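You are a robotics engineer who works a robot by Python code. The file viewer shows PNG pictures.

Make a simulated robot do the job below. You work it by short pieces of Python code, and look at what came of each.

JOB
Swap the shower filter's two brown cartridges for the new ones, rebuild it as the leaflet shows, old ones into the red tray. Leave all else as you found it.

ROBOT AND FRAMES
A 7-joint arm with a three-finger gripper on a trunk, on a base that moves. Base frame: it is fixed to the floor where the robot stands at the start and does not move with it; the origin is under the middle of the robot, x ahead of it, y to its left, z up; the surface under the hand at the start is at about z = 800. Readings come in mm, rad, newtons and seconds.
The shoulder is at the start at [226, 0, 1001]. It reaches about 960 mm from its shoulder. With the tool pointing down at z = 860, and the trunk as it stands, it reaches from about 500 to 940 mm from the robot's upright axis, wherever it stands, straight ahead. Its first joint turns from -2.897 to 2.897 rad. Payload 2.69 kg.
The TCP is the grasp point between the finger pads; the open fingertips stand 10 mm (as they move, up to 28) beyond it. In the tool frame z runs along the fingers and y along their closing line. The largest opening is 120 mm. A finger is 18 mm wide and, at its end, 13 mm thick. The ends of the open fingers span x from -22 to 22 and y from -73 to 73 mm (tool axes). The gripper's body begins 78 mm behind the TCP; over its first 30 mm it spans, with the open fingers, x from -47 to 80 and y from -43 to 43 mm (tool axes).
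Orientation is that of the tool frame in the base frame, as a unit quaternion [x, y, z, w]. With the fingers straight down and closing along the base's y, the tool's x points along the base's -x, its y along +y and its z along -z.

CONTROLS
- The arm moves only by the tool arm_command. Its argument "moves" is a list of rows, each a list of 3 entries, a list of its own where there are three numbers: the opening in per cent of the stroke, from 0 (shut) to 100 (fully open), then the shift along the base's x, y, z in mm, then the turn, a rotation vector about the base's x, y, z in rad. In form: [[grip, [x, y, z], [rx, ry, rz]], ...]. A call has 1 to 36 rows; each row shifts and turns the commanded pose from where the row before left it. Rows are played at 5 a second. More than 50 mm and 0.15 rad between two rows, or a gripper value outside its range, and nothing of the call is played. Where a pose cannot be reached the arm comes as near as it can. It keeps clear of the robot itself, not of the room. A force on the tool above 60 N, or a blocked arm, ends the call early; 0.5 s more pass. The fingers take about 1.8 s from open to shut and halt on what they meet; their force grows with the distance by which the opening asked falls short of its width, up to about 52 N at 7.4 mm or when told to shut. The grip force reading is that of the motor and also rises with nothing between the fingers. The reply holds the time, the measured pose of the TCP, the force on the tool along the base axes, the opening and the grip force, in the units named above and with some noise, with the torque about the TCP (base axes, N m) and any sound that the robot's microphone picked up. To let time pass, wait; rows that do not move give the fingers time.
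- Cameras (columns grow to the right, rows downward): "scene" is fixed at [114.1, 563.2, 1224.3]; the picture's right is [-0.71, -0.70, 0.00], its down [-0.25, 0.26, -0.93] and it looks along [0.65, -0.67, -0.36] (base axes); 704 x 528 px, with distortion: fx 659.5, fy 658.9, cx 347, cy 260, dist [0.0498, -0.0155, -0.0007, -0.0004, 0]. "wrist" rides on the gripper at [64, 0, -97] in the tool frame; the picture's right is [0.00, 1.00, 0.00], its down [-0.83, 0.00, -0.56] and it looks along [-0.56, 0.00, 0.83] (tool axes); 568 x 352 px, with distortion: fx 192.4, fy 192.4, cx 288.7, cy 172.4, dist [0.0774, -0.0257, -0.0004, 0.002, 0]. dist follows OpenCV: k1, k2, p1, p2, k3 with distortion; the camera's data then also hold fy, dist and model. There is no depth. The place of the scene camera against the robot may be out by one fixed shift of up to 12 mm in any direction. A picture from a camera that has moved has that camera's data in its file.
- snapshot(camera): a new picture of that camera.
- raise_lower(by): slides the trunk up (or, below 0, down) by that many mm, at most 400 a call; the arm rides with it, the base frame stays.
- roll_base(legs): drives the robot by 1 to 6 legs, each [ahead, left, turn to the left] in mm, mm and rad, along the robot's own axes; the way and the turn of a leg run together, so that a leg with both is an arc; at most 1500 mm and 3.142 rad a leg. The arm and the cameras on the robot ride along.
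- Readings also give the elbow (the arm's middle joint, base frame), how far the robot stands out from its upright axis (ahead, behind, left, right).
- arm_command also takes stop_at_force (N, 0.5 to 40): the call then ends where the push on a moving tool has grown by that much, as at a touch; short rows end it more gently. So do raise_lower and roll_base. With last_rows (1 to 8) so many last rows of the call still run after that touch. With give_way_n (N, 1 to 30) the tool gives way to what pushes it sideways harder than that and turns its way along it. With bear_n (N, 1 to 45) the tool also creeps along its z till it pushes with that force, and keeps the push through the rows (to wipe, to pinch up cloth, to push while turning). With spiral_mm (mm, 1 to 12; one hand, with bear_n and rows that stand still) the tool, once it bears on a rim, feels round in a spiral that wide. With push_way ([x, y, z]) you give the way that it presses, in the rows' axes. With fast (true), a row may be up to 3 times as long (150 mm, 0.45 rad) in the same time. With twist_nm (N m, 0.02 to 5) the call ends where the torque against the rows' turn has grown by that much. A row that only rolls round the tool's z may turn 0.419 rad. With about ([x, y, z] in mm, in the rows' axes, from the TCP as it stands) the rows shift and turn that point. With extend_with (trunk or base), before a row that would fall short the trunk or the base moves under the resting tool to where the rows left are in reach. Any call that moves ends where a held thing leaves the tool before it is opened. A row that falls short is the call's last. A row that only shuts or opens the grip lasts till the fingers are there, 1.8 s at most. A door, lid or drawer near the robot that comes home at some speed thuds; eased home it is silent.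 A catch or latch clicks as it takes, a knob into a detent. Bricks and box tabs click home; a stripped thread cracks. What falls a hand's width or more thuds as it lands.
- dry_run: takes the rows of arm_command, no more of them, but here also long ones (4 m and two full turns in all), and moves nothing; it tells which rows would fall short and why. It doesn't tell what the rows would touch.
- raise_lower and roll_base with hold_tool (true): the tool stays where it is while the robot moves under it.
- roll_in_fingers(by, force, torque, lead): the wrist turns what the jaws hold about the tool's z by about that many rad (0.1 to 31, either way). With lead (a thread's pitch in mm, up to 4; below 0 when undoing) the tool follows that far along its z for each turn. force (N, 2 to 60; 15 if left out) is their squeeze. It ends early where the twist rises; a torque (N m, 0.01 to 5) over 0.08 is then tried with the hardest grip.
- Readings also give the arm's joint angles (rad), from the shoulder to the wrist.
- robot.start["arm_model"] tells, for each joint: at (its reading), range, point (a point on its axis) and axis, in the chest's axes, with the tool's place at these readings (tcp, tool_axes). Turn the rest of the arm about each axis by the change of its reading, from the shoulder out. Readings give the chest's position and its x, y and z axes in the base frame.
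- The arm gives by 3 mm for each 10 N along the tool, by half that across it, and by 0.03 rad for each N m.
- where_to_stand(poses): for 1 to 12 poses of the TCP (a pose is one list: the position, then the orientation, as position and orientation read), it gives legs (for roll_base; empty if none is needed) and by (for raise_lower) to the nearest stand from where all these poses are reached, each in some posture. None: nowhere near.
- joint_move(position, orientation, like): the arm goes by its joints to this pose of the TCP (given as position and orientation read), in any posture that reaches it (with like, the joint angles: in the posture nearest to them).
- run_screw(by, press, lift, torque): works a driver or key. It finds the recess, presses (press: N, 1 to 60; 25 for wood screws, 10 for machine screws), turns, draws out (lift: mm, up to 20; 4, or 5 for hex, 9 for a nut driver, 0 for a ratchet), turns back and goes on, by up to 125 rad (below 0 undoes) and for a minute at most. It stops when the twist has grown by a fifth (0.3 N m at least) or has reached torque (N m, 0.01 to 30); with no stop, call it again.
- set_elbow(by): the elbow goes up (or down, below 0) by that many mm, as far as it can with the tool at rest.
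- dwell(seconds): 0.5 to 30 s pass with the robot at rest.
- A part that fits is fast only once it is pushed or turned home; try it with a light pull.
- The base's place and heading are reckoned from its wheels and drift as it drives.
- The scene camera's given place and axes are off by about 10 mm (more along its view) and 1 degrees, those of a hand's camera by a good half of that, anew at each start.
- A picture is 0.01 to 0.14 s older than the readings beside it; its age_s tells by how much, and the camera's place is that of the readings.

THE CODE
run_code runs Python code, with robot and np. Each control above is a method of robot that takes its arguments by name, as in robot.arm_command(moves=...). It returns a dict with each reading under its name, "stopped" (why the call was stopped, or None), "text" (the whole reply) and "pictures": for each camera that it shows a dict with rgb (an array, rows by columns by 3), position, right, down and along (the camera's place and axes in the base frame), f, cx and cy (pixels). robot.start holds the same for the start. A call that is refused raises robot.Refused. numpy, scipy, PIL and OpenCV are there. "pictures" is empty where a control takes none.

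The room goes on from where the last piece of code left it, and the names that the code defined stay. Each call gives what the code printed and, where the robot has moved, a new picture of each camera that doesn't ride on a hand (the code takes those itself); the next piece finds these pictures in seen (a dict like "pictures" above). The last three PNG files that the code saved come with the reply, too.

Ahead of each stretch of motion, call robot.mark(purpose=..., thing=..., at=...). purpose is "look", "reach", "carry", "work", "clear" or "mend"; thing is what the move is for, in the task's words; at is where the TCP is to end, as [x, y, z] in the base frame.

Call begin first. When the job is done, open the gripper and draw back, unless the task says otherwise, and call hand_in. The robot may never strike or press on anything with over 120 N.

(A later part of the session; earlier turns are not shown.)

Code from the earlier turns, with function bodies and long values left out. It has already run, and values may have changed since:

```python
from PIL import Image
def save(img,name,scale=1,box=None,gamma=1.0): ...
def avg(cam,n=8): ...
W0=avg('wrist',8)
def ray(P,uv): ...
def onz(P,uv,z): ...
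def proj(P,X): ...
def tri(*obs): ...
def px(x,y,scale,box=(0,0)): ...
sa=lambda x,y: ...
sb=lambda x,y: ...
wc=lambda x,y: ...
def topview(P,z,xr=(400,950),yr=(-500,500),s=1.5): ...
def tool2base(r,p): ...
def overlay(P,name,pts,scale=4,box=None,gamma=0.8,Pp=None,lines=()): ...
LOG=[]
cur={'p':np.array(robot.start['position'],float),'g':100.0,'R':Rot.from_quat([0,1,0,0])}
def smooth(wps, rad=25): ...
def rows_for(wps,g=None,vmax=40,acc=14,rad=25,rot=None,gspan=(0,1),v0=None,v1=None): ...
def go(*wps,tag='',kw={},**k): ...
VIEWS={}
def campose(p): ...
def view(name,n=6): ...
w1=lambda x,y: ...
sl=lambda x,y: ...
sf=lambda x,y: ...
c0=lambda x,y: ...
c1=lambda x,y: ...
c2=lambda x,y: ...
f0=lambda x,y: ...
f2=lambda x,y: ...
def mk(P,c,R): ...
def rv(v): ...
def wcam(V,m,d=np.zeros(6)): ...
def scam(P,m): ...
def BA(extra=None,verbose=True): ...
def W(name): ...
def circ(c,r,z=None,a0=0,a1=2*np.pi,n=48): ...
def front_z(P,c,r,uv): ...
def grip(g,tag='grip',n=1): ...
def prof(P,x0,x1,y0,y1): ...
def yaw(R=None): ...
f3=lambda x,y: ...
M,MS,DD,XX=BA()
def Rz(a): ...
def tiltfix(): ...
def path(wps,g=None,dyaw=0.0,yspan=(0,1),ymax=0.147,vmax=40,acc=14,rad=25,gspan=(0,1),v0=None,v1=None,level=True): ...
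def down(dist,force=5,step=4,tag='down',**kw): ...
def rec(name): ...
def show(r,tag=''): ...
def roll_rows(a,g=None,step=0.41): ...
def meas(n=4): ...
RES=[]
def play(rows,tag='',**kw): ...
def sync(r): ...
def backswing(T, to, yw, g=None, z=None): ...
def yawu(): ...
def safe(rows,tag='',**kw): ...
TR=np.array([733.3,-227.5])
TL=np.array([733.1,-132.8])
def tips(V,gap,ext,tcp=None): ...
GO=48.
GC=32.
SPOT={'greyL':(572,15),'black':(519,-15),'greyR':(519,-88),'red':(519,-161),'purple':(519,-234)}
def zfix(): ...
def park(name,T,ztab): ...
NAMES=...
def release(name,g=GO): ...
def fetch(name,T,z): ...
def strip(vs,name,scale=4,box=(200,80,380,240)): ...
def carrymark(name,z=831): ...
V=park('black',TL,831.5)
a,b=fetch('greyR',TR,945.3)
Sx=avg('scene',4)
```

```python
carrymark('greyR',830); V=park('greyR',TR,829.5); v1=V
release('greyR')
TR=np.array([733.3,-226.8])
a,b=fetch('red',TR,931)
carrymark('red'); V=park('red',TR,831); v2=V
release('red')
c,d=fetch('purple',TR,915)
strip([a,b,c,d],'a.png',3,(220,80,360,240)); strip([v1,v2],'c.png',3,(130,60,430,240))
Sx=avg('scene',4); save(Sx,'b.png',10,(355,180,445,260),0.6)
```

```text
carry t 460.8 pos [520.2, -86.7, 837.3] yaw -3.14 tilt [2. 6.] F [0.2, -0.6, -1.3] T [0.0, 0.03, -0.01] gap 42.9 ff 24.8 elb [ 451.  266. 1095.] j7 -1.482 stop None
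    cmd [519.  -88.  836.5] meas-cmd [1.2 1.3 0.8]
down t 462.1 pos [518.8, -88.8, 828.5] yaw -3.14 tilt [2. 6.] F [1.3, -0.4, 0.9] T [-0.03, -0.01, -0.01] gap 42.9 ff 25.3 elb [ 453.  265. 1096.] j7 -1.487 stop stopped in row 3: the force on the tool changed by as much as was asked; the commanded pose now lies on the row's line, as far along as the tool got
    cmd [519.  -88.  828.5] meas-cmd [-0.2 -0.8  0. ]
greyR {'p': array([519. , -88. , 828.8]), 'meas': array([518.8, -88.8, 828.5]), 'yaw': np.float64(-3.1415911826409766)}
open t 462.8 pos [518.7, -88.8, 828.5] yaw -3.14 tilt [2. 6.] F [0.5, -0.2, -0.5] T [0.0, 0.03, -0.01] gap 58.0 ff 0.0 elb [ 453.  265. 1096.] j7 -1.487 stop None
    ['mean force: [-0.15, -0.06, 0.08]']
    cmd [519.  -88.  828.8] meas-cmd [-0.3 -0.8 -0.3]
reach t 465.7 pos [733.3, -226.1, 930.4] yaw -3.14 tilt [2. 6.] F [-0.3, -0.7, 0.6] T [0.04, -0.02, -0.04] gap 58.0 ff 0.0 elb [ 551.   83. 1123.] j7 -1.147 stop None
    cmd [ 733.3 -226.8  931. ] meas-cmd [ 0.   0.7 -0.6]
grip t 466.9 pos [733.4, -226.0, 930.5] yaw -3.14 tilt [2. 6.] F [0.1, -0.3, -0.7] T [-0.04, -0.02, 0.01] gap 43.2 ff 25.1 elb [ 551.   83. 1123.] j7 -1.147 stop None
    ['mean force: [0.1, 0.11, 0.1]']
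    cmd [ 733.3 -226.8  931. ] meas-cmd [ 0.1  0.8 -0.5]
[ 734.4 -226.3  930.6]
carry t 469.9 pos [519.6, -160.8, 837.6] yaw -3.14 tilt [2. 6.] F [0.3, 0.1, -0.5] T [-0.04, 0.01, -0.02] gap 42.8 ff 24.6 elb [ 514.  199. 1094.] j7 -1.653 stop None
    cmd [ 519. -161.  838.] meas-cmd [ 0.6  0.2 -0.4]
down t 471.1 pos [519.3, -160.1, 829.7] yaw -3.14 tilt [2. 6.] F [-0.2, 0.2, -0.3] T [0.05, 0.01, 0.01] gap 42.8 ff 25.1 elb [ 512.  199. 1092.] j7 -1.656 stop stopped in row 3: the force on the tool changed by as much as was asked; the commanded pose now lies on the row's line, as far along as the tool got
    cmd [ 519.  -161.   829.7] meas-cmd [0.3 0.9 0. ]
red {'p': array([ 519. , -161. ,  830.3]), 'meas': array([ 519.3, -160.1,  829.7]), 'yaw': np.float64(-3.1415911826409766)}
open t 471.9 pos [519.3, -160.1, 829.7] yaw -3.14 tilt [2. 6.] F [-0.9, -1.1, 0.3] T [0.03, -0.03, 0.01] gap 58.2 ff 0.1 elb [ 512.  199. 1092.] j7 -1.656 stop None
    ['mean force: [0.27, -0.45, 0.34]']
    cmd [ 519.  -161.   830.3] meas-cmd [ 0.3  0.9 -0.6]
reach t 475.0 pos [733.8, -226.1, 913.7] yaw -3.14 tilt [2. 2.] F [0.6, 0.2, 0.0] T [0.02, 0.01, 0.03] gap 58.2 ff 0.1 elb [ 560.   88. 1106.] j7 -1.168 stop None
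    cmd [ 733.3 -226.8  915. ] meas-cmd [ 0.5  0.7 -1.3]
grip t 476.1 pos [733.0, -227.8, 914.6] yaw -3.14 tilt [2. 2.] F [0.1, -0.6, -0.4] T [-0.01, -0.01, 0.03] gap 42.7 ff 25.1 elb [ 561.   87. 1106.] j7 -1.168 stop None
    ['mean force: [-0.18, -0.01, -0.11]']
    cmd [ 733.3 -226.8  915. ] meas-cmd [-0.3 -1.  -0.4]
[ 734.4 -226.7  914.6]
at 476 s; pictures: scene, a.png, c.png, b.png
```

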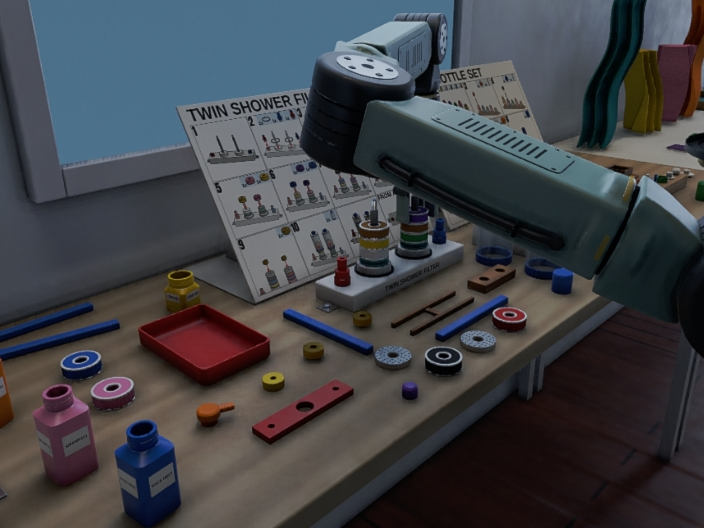

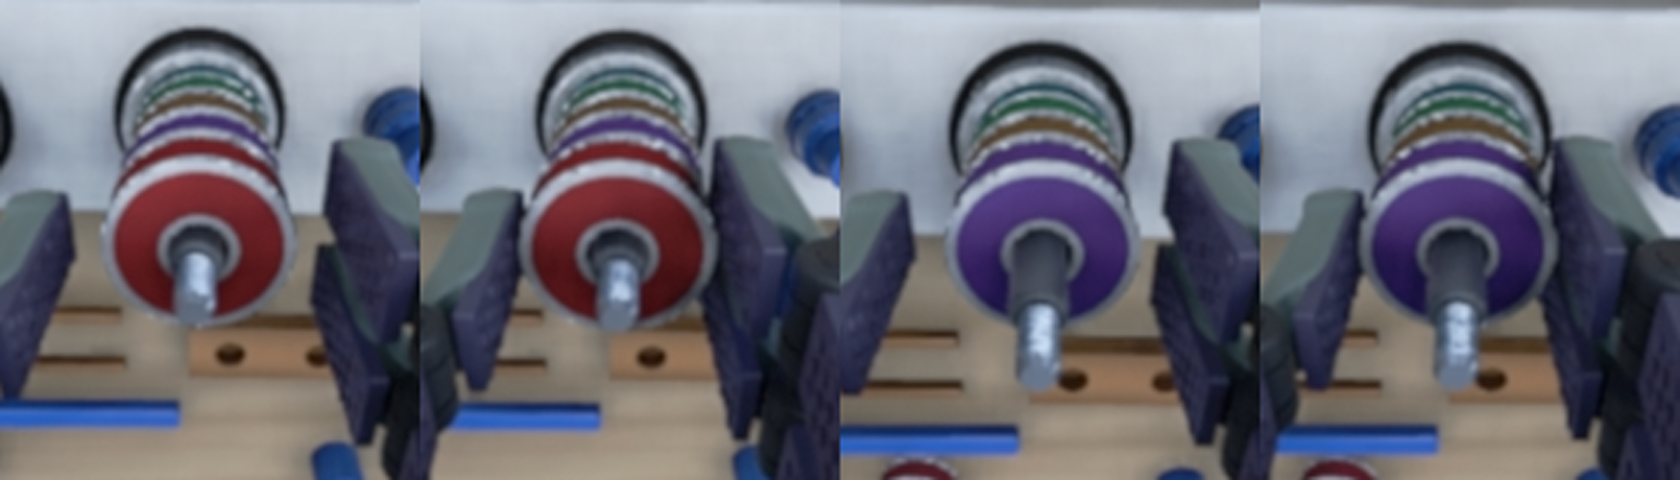

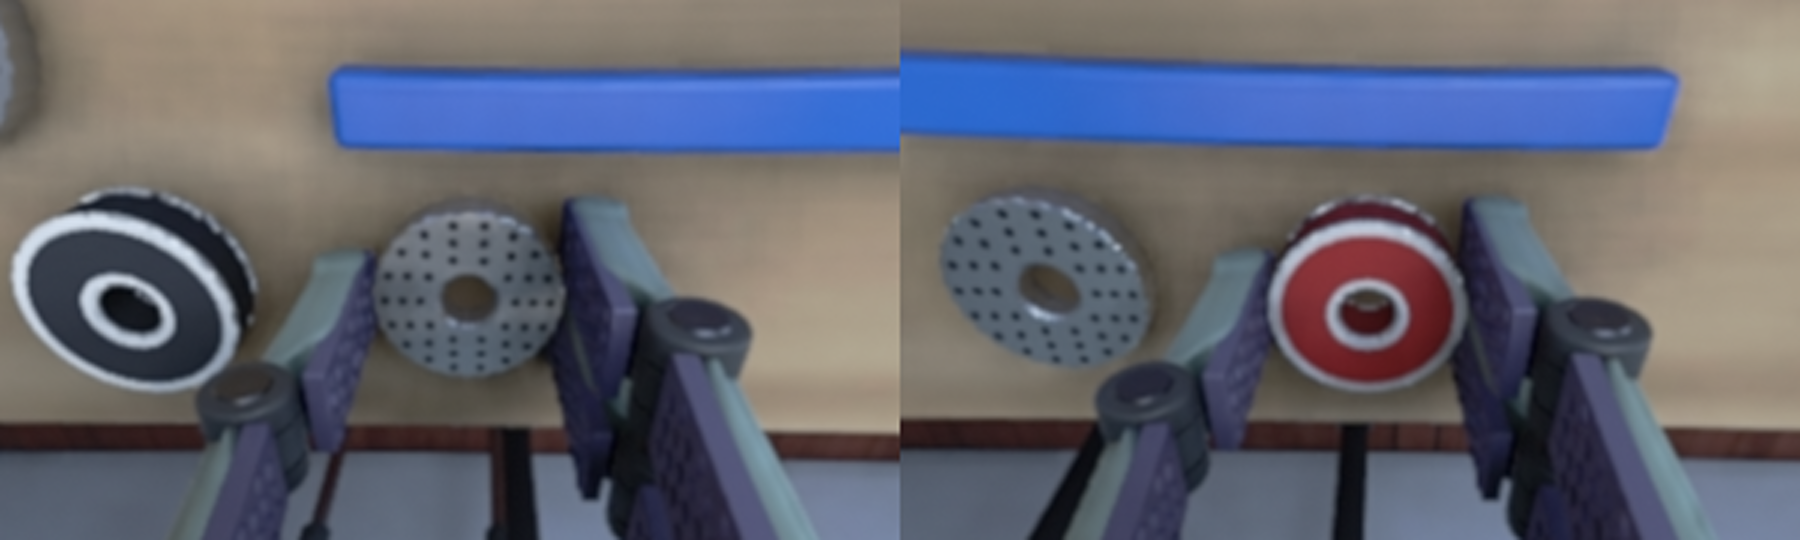

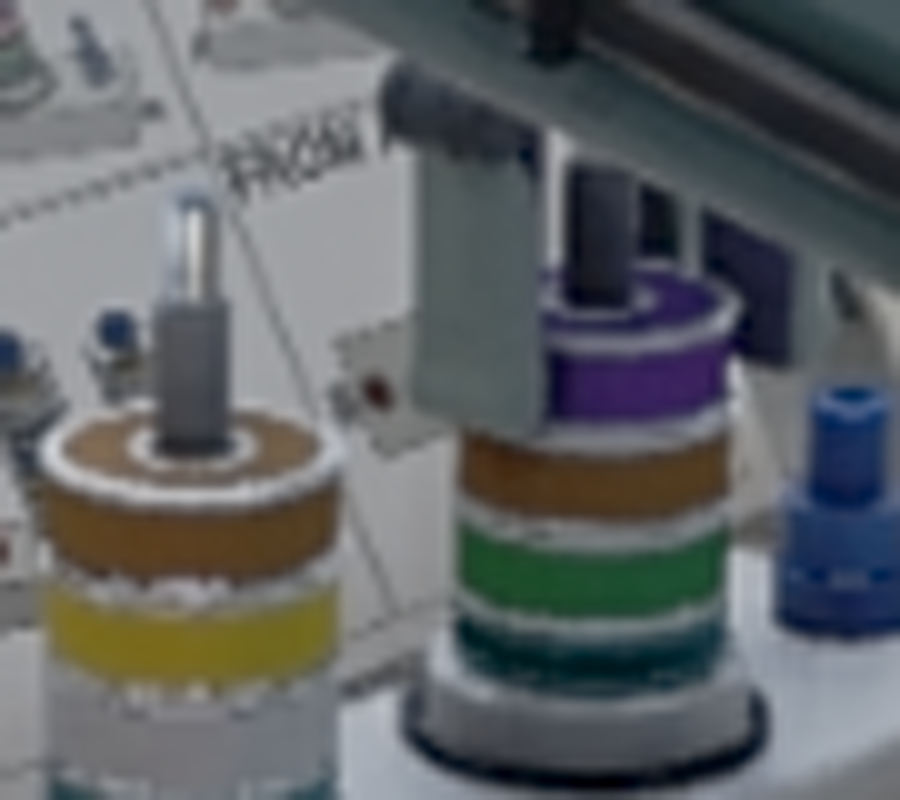

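```python
carrymark('purple'); V=park('purple',TR,831); v1=V
release('purple')
c,d=fetch('brownR',TR,899)
strip([c,d],'a.png',4)
Sx=avg('scene',8); C=scam(Sx,MS)
print(tri((C,sb(410,742)),(W('v21'),w1(75,258))))
for z in (815,820,825): print(z,[onz(C,sb(*u),z) for u in [(279,657),(408,609),(540,680),(410,744)]])
Image.fromarray(topview(C,820,(600,950),(0,420),3)).save('b.png')
for n,uv in [('pink',sb(226,774)),('blue',sb(163,718))]: print(n,onz(C,uv,815),XX[n+'new'])
for nm,x,y in [('pink',744,284),('blue',826,280),('tray',730,152),('tray2',795,152)]:
    print(nm,robot.dry_run(moves=[[32,[0,0,100.],[0,0,0]],[32,[float(x-cur['p'][0]),float(y-cur['p'][1]),-60.],[0,0,0]],[32,[0,0,-110.],[0,0,0]]])['text'])
```

```text
carry t 479.1 pos [519.2, -234.0, 836.6] yaw -3.14 tilt [2. 2.] F [0.8, -0.2, 0.5] T [0.01, -0.03, -0.01] gap 42.7 ff 25.1 elb [ 551.  124. 1086.] j7 -1.766 stop None
    cmd [ 519. -234.  838.] meas-cmd [ 0.2  0.  -1.4]
down t 480.4 pos [519.5, -234.3, 829.8] yaw -3.14 tilt [2. 0.] F [1.0, 0.1, 0.4] T [-0.02, 0.03, 0.03] gap 42.7 ff 24.8 elb [ 552.  126. 1082.] j7 -1.77 stop stopped in row 3: the force on the tool changed by as much as was asked; the commanded pose now lies on the row's line, as far along as the tool got
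    cmd [ 519.  -234.   829.8] meas-cmd [ 0.5 -0.3  0. ]
purple {'p': array([ 519. , -234. ,  830.1]), 'meas': array([ 519.5, -234.3,  829.8]), 'yaw': np.float64(-3.1415911826409766)}
open t 481.2 pos [519.4, -234.3, 829.8] yaw -3.14 tilt [2. 0.] F [-0.3, -0.7, 0.5] T [-0.02, -0.01, -0.02] gap 58.2 ff 0.0 elb [ 552.  126. 1082.] j7 -1.77 stop None
    ['mean force: [0.0, 0.01, 0.11]']
    cmd [ 519.  -234.   830.1] meas-cmd [ 0.4 -0.3 -0.3]
reach t 484.1 pos [734.2, -227.3, 899.6] yaw -3.14 tilt [2. 2.] F [0.0, -0.1, 0.4] T [-0.04, -0.03, -0.02] gap 58.2 ff 0.0 elb [ 567.   90. 1087.] j7 -1.183 stop None
    cmd [ 733.3 -226.8  899. ] meas-cmd [ 0.9 -0.5  0.6]
grip t 485.3 pos [734.2, -227.1, 899.5] yaw -3.14 tilt [2. 2.] F [-0.7, -0.5, -0.2] T [-0.01, 0.0, 0.0] gap 43.2 ff 24.9 elb [ 567.   90. 1087.] j7 -1.183 stop None
    ['mean force: [0.14, 0.04, -0.21]']
    cmd [ 733.3 -226.8  899. ] meas-cmd [ 0.9 -0.3  0.5]
[ 733.8 -225.9  898.6]
(array([687.6, 203.3, 820.5]), [0.0, 0.0])
815 [array([844.1, 194.8, 815. ]), array([842.3,  97.9, 815. ]), array([696.9, 101.7, 815. ]), array([693.8, 199.6, 815. ])]
820 [array([835.1, 199.3, 820. ]), array([833.2, 103.6, 820. ]), array([689.7, 107.4, 820. ]), array([686.6, 204.1, 820. ])]
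825 [array([826. , 203.9, 825. ]), array([824.2, 109.4, 825. ]), array([682.5, 113.1, 825. ]), array([679.5, 208.6, 825. ])]
pink [742.2 285.1 815. ] [743.9 284.3 814.1]
blue [825.3 280.4 815. ] [826.  280.2 814.3]
pink every row is in reach
blue every row is in reach
tray every row is in reach
tray2 every row is in reach
at 485 s; pictures: scene, a.png, b.png
```

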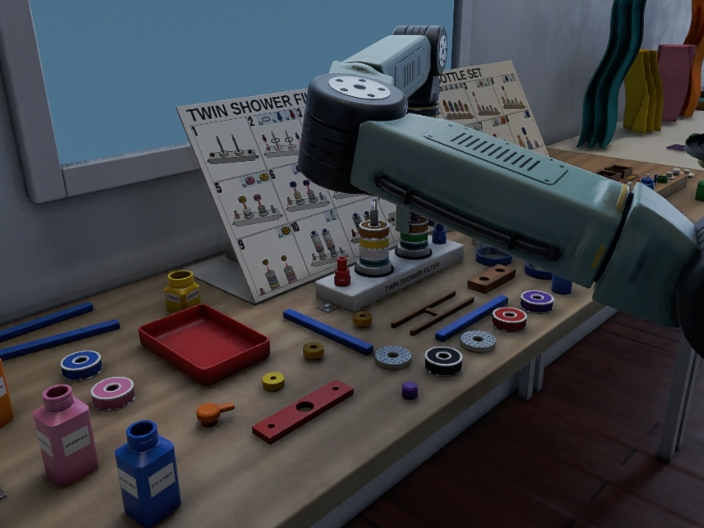

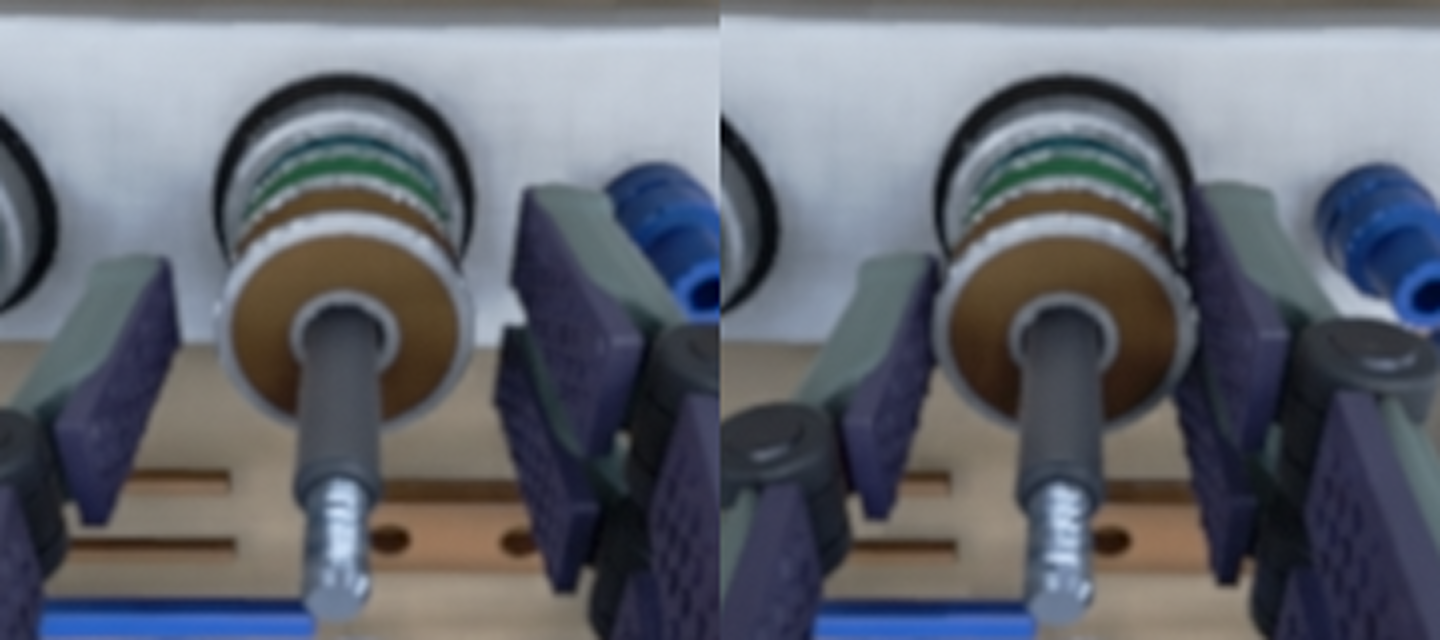

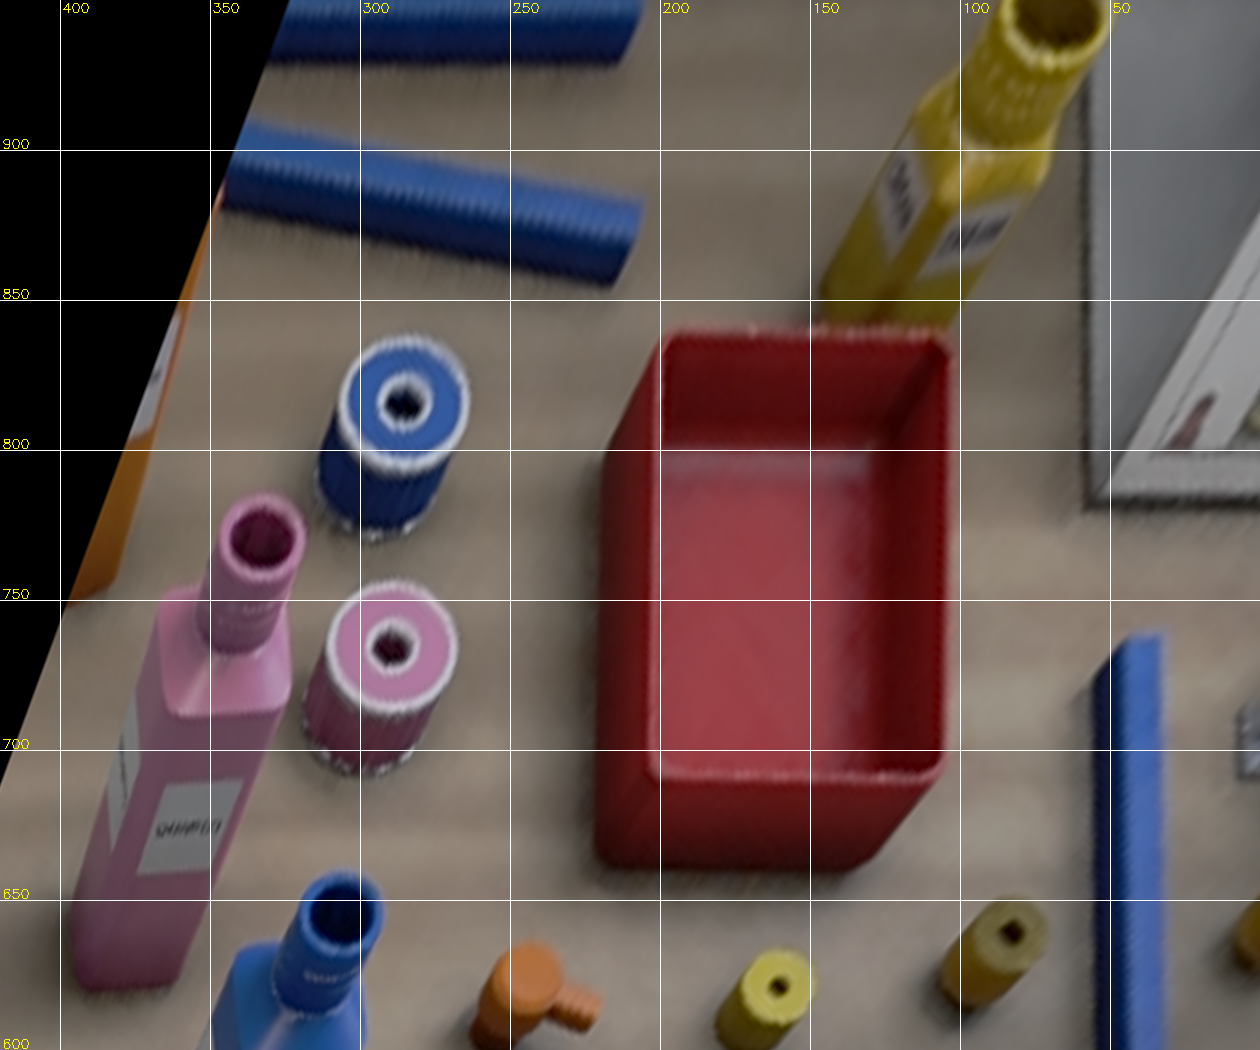

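```python
TA=np.array([731.,154.]); TB=np.array([796.,152.5])
robot.mark(purpose='carry',thing='right old brown cartridge, into the red tray',at=[*TA,833])
safe(path([(*TR,1002),(732,-70,1002),(*TA,930),(*TA,841)],rad=[20,50,55],vmax=44,acc=12,v0=9,v1=7),'carry')
V=view('tray0'); 
r=down(14,force=3,step=3.5); zfix(); rec('brownR')
V=view('tray1'); save(V,'a.png',2.6,None,0.8)
```

```text
carry t 489.0 pos [730.8, 154.1, 841.6] yaw -3.14 tilt [2. 2.] F [0.2, 1.3, -0.4] T [0.01, 0.01, 0.01] gap 43.2 ff 24.5 elb [ 404.  309. 1055.] j7 -0.548 stop None
    cmd [731. 154. 841.] meas-cmd [-0.2  0.1  0.6]
down t 490.2 pos [731.5, 154.6, 835.4] yaw -3.14 tilt [2. 2.] F [-0.3, 0.9, 0.8] T [0.01, -0.02, 0.02] gap 43.2 ff 24.6 elb [ 404.  311. 1051.] j7 -0.55 stop stopped in row 4: the force on the tool changed by as much as was asked; the commanded pose now lies on the row's line, as far along as the tool got
    cmd [731.  154.  835.4] meas-cmd [0.5 0.6 0. ]
brownR {'p': array([731. , 154. , 835.3]), 'meas': array([731.5, 154.6, 835.4]), 'yaw': np.float64(-3.1415911826409766)}
at 490 s; pictures: scene, a.png
```

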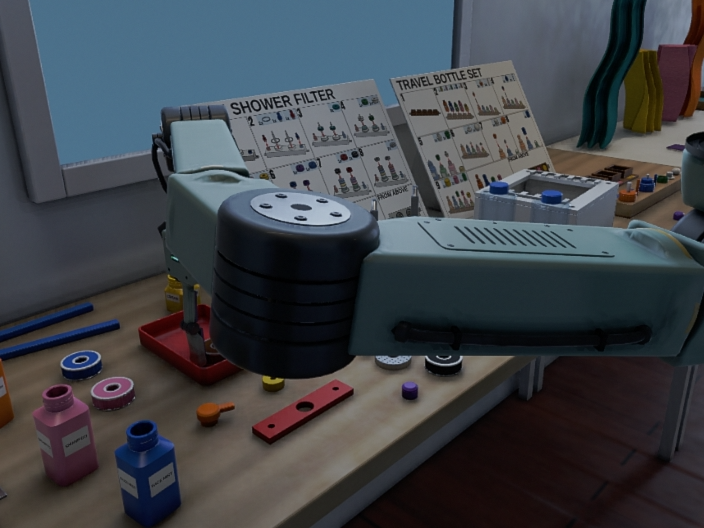

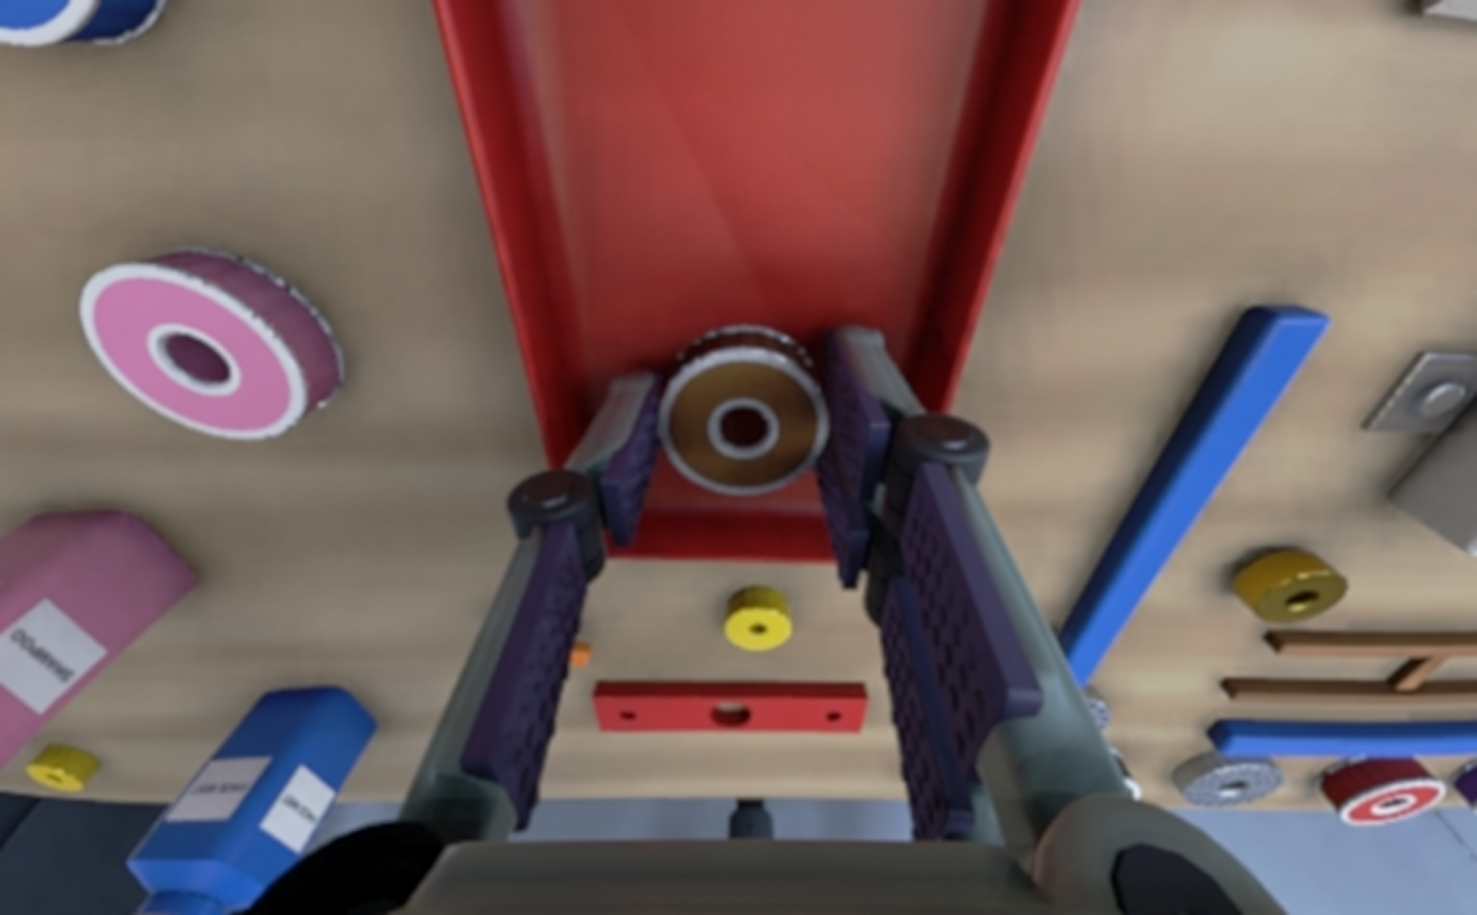

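```python
PK=onz(W('tray1'),w1(196,358),815)[:2]; print(PK)
PK=(PK+np.array([743.5,284.5]))/2
release('brownR',43)
robot.mark(purpose='reach',thing=NAMES['pink'],at=[*PK,830.5])
p=cur['p']
safe(path([(p[0],p[1],892),(*PK,892),(*PK,852)],g=50,gspan=(0.25,0.7),rad=[30,30],vmax=36,acc=12,v1=6),'reach')
V=view('pink0')
overlay(W('pink0'),'a.png',[],6,(190,60,390,230),lines=[circ(PK,22,815),circ(PK,6.5,815)])
```

```text
[744.6 284.1]
open t 490.9 pos [731.5, 154.6, 835.4] yaw -3.14 tilt [2. 2.] F [-0.1, 0.6, -0.1] T [0.02, 0.0, 0.01] gap 52.1 ff 0.0 elb [ 404.  311. 1051.] j7 -0.55 stop None
    ['mean force: [-0.06, 0.29, 0.0]']
    cmd [731.  154.  835.3] meas-cmd [0.5 0.6 0.1]
reach t 493.2 pos [744.8, 284.9, 850.6] yaw -3.14 tilt [4. 4.] F [-0.2, 1.0, 0.6] T [0.0, 0.0, -0.01] gap 59.6 ff 0.1 elb [ 386.  321. 1055.] j7 -0.204 stop None
    cmd [744.1 284.3 852. ] meas-cmd [ 0.7  0.6 -1.4]
at 493 s; pictures: scene, a.png
```

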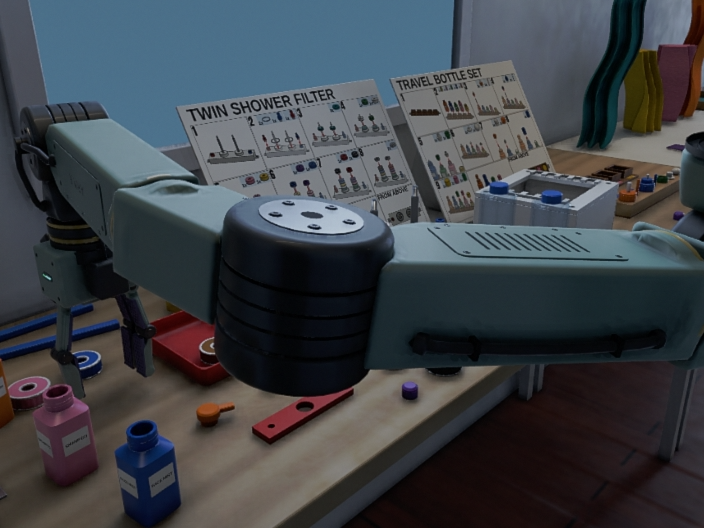

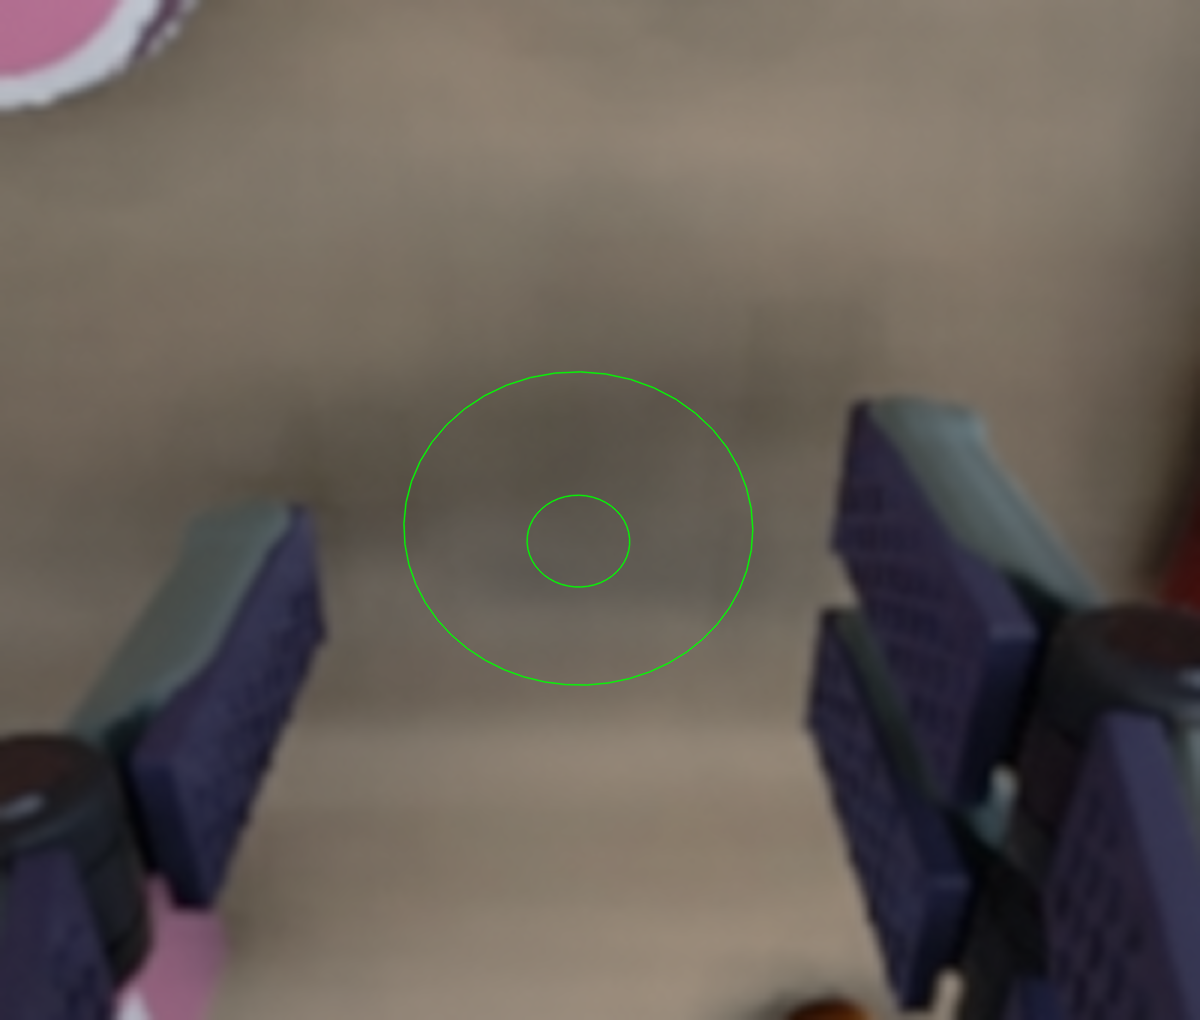

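```python
print(LOG[-1]['text'])
V=view('pink0'); save(V,'a.png',2.6,None,0.8)
Sx=avg('scene',8); save(Sx,'b.png',5,(0,270,240,530),0.6)
```

```text
time: 493.2
position: [744.8, 284.9, 850.6]
orientation: [1.0, 0.003, 0.002, -0.002]
ft_force: [-0.2, 1.0, 0.6]
ft_torque: [0.0, 0.0, -0.01]
finger_gap: 59.6
finger_force: 0.1
joint angles: [-1.208, 1.719, 1.522, 1.398, 1.438, 1.644, -0.204]
elbow: [386.2, 320.9, 1055.2]
joints allow a turn about the tool's z of: [3.142, -2.793]
trunk travel left (down, up): [-577.0, 36.0]
robot x, y, heading: [1.7, -1.8, 0.001]
stands out: [831.0, 306.0, 385.0, 306.0]
chest position: [126.1, -1.3, 1000.9]
chest axes: [[1.0, 0.0, 0.0], [0.0, 1.0, 0.0], [0.0, 0.0, 1.0]]
at 493 s; pictures: a.png, b.png
```

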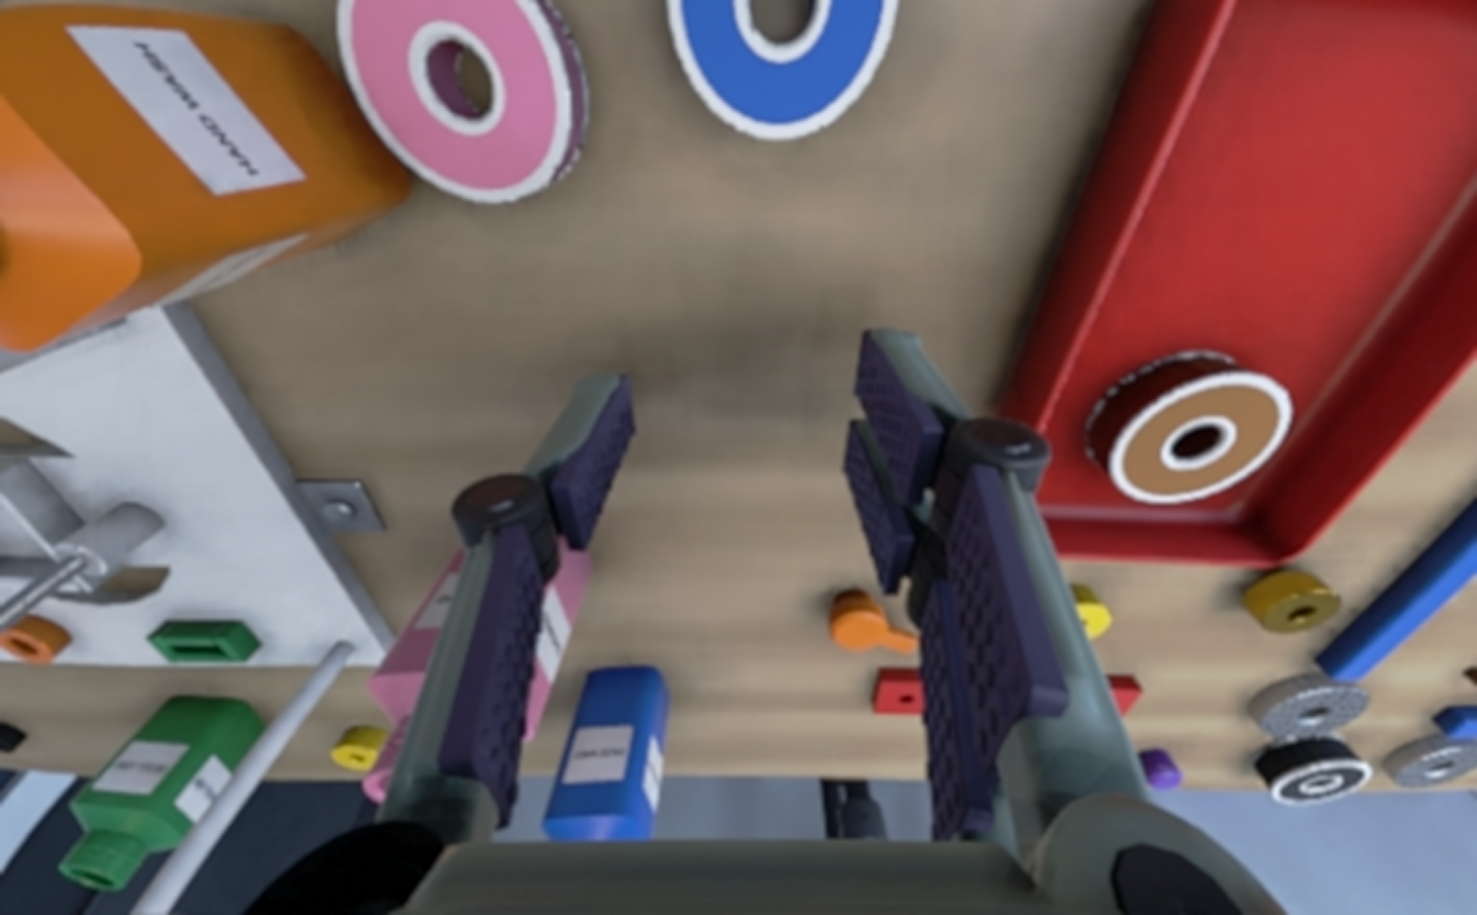

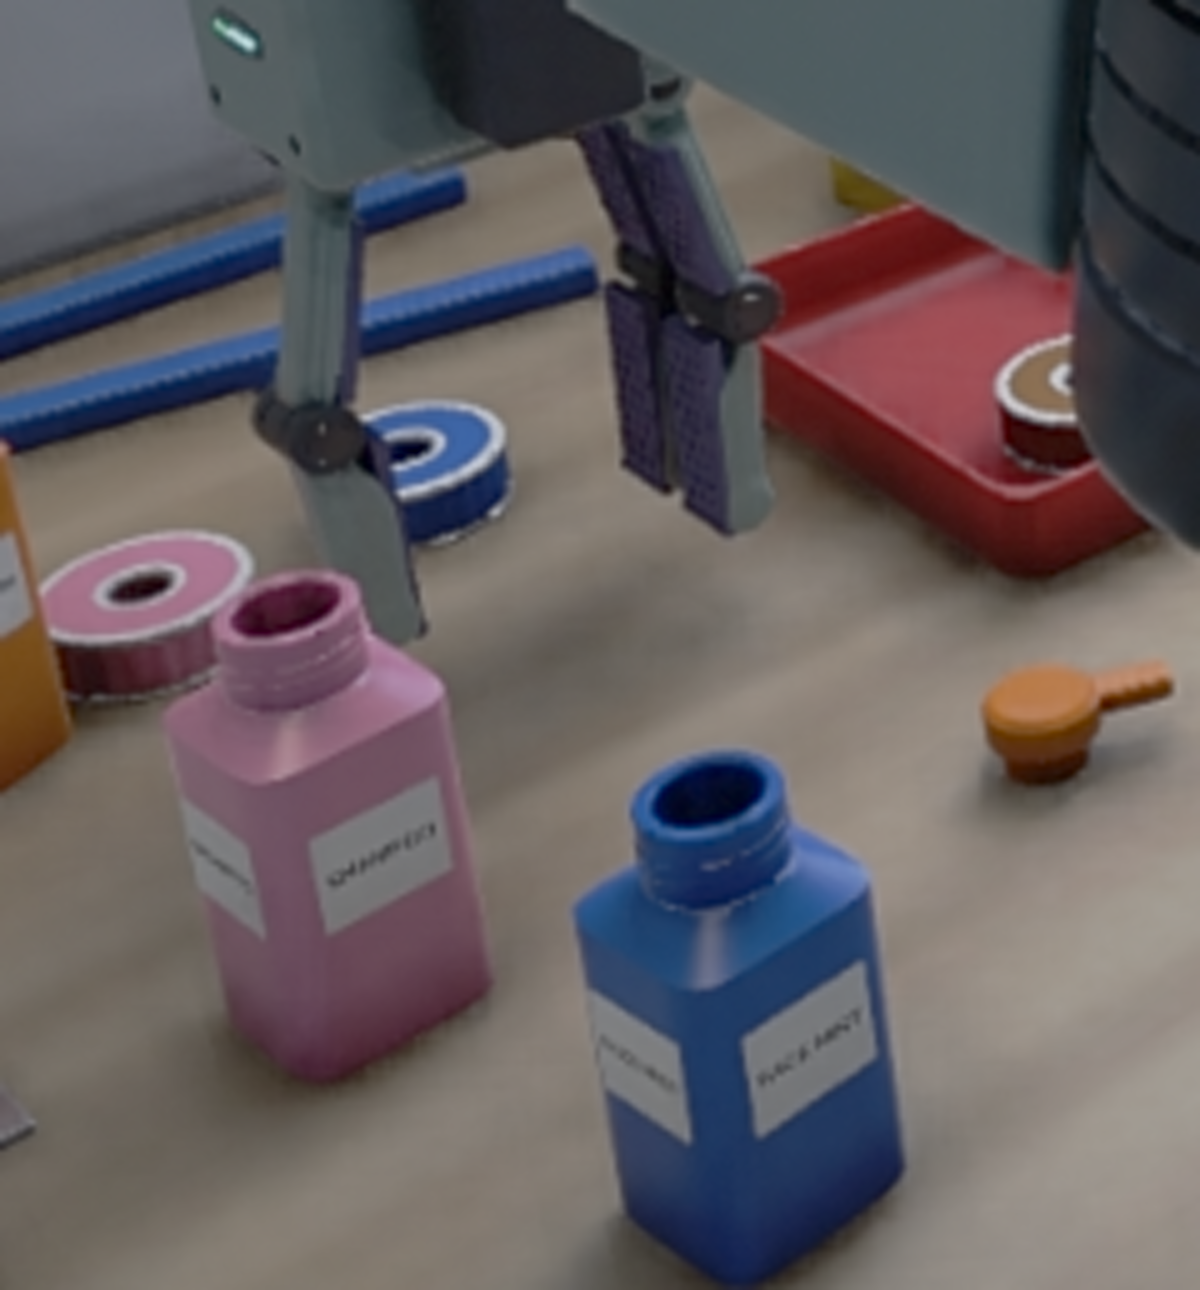

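```python
Cw=W('pink0'); C=scam(Sx,MS); sx=lambda x,y:px(x,y,5,(0,270))
print('pink',onz(Cw,w1(456,77),815),onz(C,sx(141,586),815),tri((Cw,w1(456,77)),(C,sx(141,586))))
print('blue',onz(Cw,w1(780,63),815),onz(Cw,w1(777,141),815))
print('bottle foot',[onz(Cw,w1(*u),799.5) for u in [(411,186),(300,35),(340,240)]],onz(C,sx(68,735),799.5))
for n,u in [('sh1',(138,268)),('sh2',(0,95)),('sh3',(25,348))]:
    print(n,[onz(Cw,w1(*u),z) for z in (860,875,890)])
print('scene shoulder',[onz(C,sx(8,450),z) for z in (860,875,890)])
print('pink bottle top',tri((C,sx(290,608)),(W('v12'),w1(1418,880))), 'shoulder',tri((C,sx(445,690)),(Cw,w1(535,735))))
print('blue bottle top',[onz(C,sx(707,795),z) for z in (880,890,900)])
Image.fromarray(topview(Cw,799.5,(600,900),(200,520),3.5)).save('a.png')
save(W0,'b.png',6,(440,130,568,300),0.8)
save(VIEWS['v6'],'c.png',8,(180,250,340,330),0.8)
```

```text
pink [813.9 343.9 815. ] [810.6 347.1 815. ] (array([814.2, 345.6, 812.6]), [0.5, 0.5])
blue [818.  277.9 815. ] [805.  277.8 815. ]
bottle foot [array([791.7, 369.5, 799.5]), array([820.4, 382.6, 799.5]), array([778.1, 392.8, 799.5])] [790.6 372.9 799.5]
sh1 [array([787. , 381.1, 860. ]), array([791.4, 364.1, 875. ]), array([795.9, 347. , 890. ])]
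sh2 [array([811.2, 387.9, 860. ]), array([811.4, 369.6, 875. ]), array([811.6, 351.3, 890. ])]
sh3 [array([772.9, 410.3, 860. ]), array([779.8, 388.1, 875. ]), array([786.7, 366. , 890. ])]
scene shoulder [array([805.6, 367.6, 860. ]), array([776.6, 375.5, 875. ]), array([747.5, 383.4, 890. ])]
pink bottle top (array([660.3, 369.6, 886.8]), [0.2, 0.2]) shoulder (array([649.4, 348.6, 864.1]), [1.4, 1.4])
blue bottle top [array([565.5, 344.2, 880. ]), array([552.2, 350.5, 890. ]), array([539. , 356.8, 900. ])]
at 493 s; pictures: a.png, b.png, c.png
```

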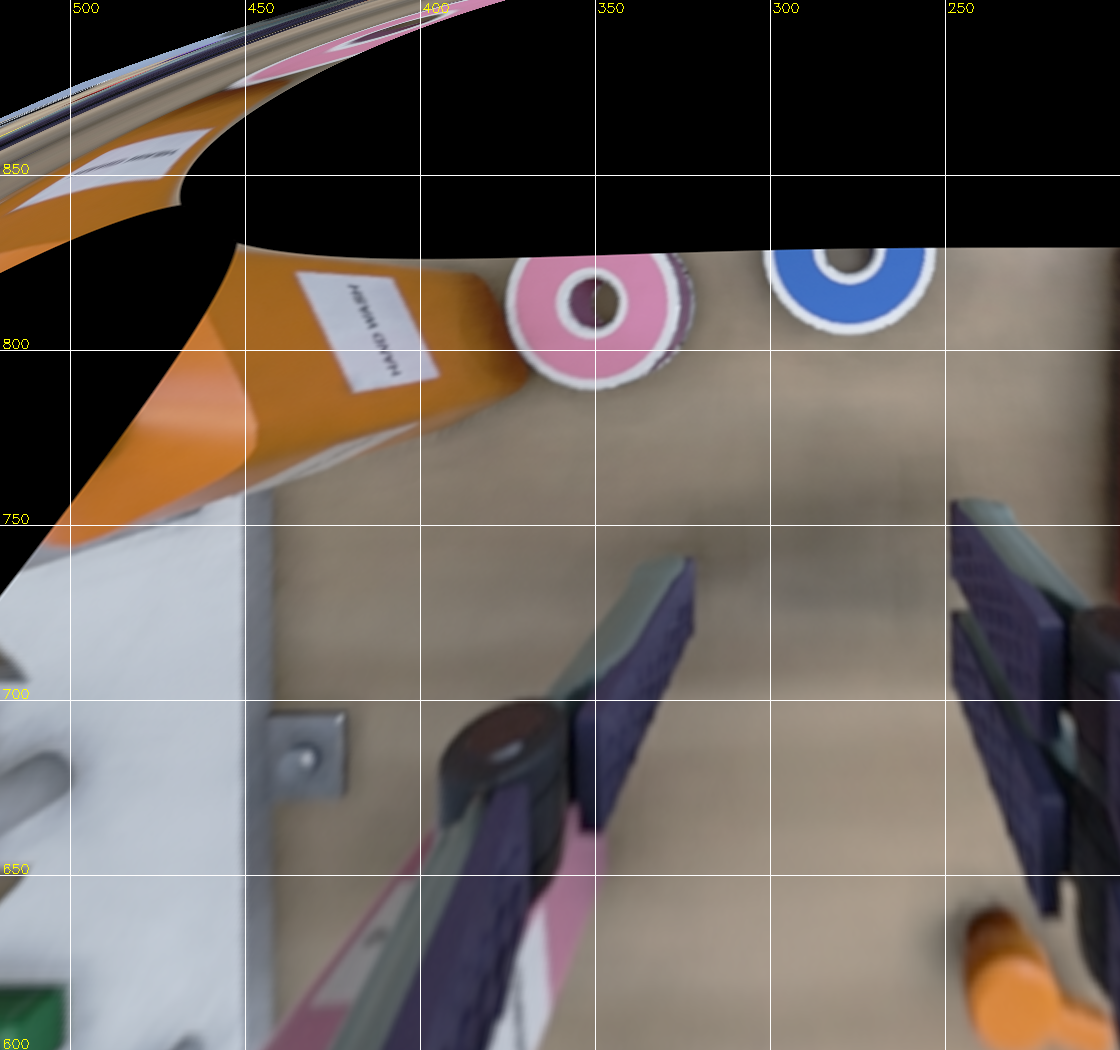

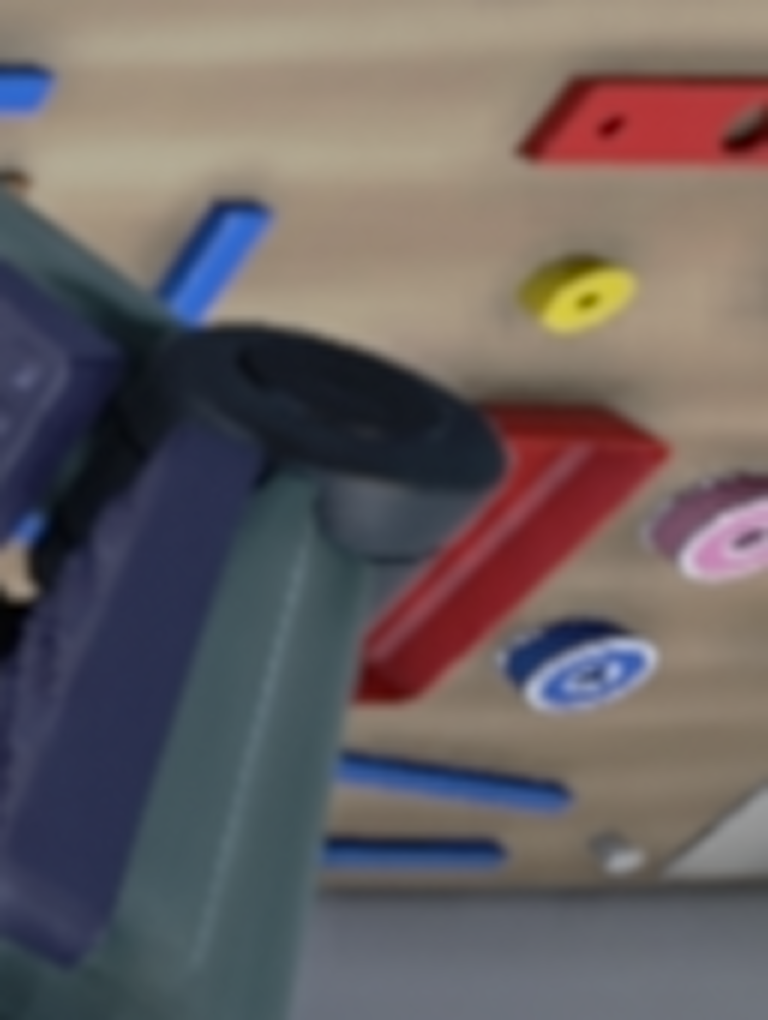

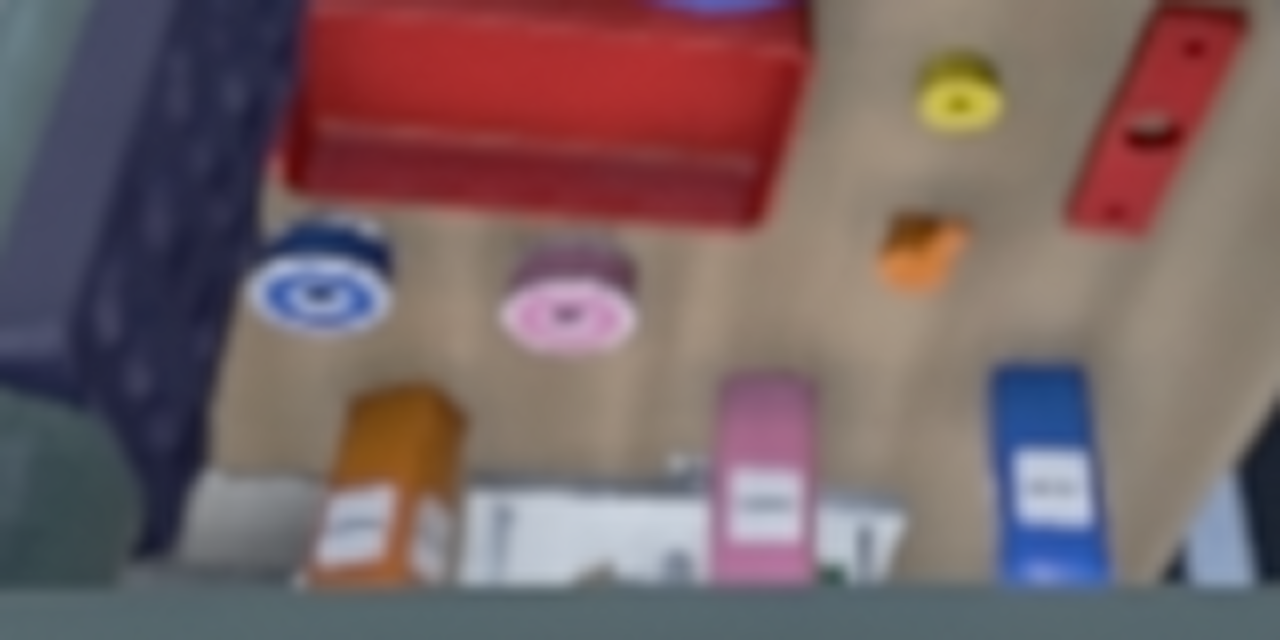

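```python
PK=np.array([813.3,344.3])
robot.mark(purpose='reach',thing='new pink cartridge, at its new place',at=[*PK,830.5])
p=cur['p']
rows=path([(p[0]+10,p[1]+5,925),(*PK,930),(*PK,890)],g=48,dyaw=1.97-yawu(),yspan=(0.0,0.72),rad=[40,18],vmax=30,acc=10,v1=6)
print(robot.dry_run(moves=rows+[[48,[0,0,-60.],[0,0,0]]])['text'])
safe(rows,'reach')
V=view('pink1')
overlay(W('pink1'),'a.png',[],3,None,lines=[circ(PK,22,815),circ(PK,6.5,815)])
```

```text
every row is in reach
reach t 496.1 pos [814.1, 343.3, 889.2] yaw 1.97 tilt [4. 2.] F [-0.4, 0.6, 0.3] T [0.02, -0.03, 0.02] gap 58.8 ff 0.1 elb [ 466.  263. 1063.] j7 1.299 stop None
    cmd [813.3 344.3 890. ] meas-cmd [ 0.8 -1.  -0.8]
at 496 s; pictures: scene, a.png
```

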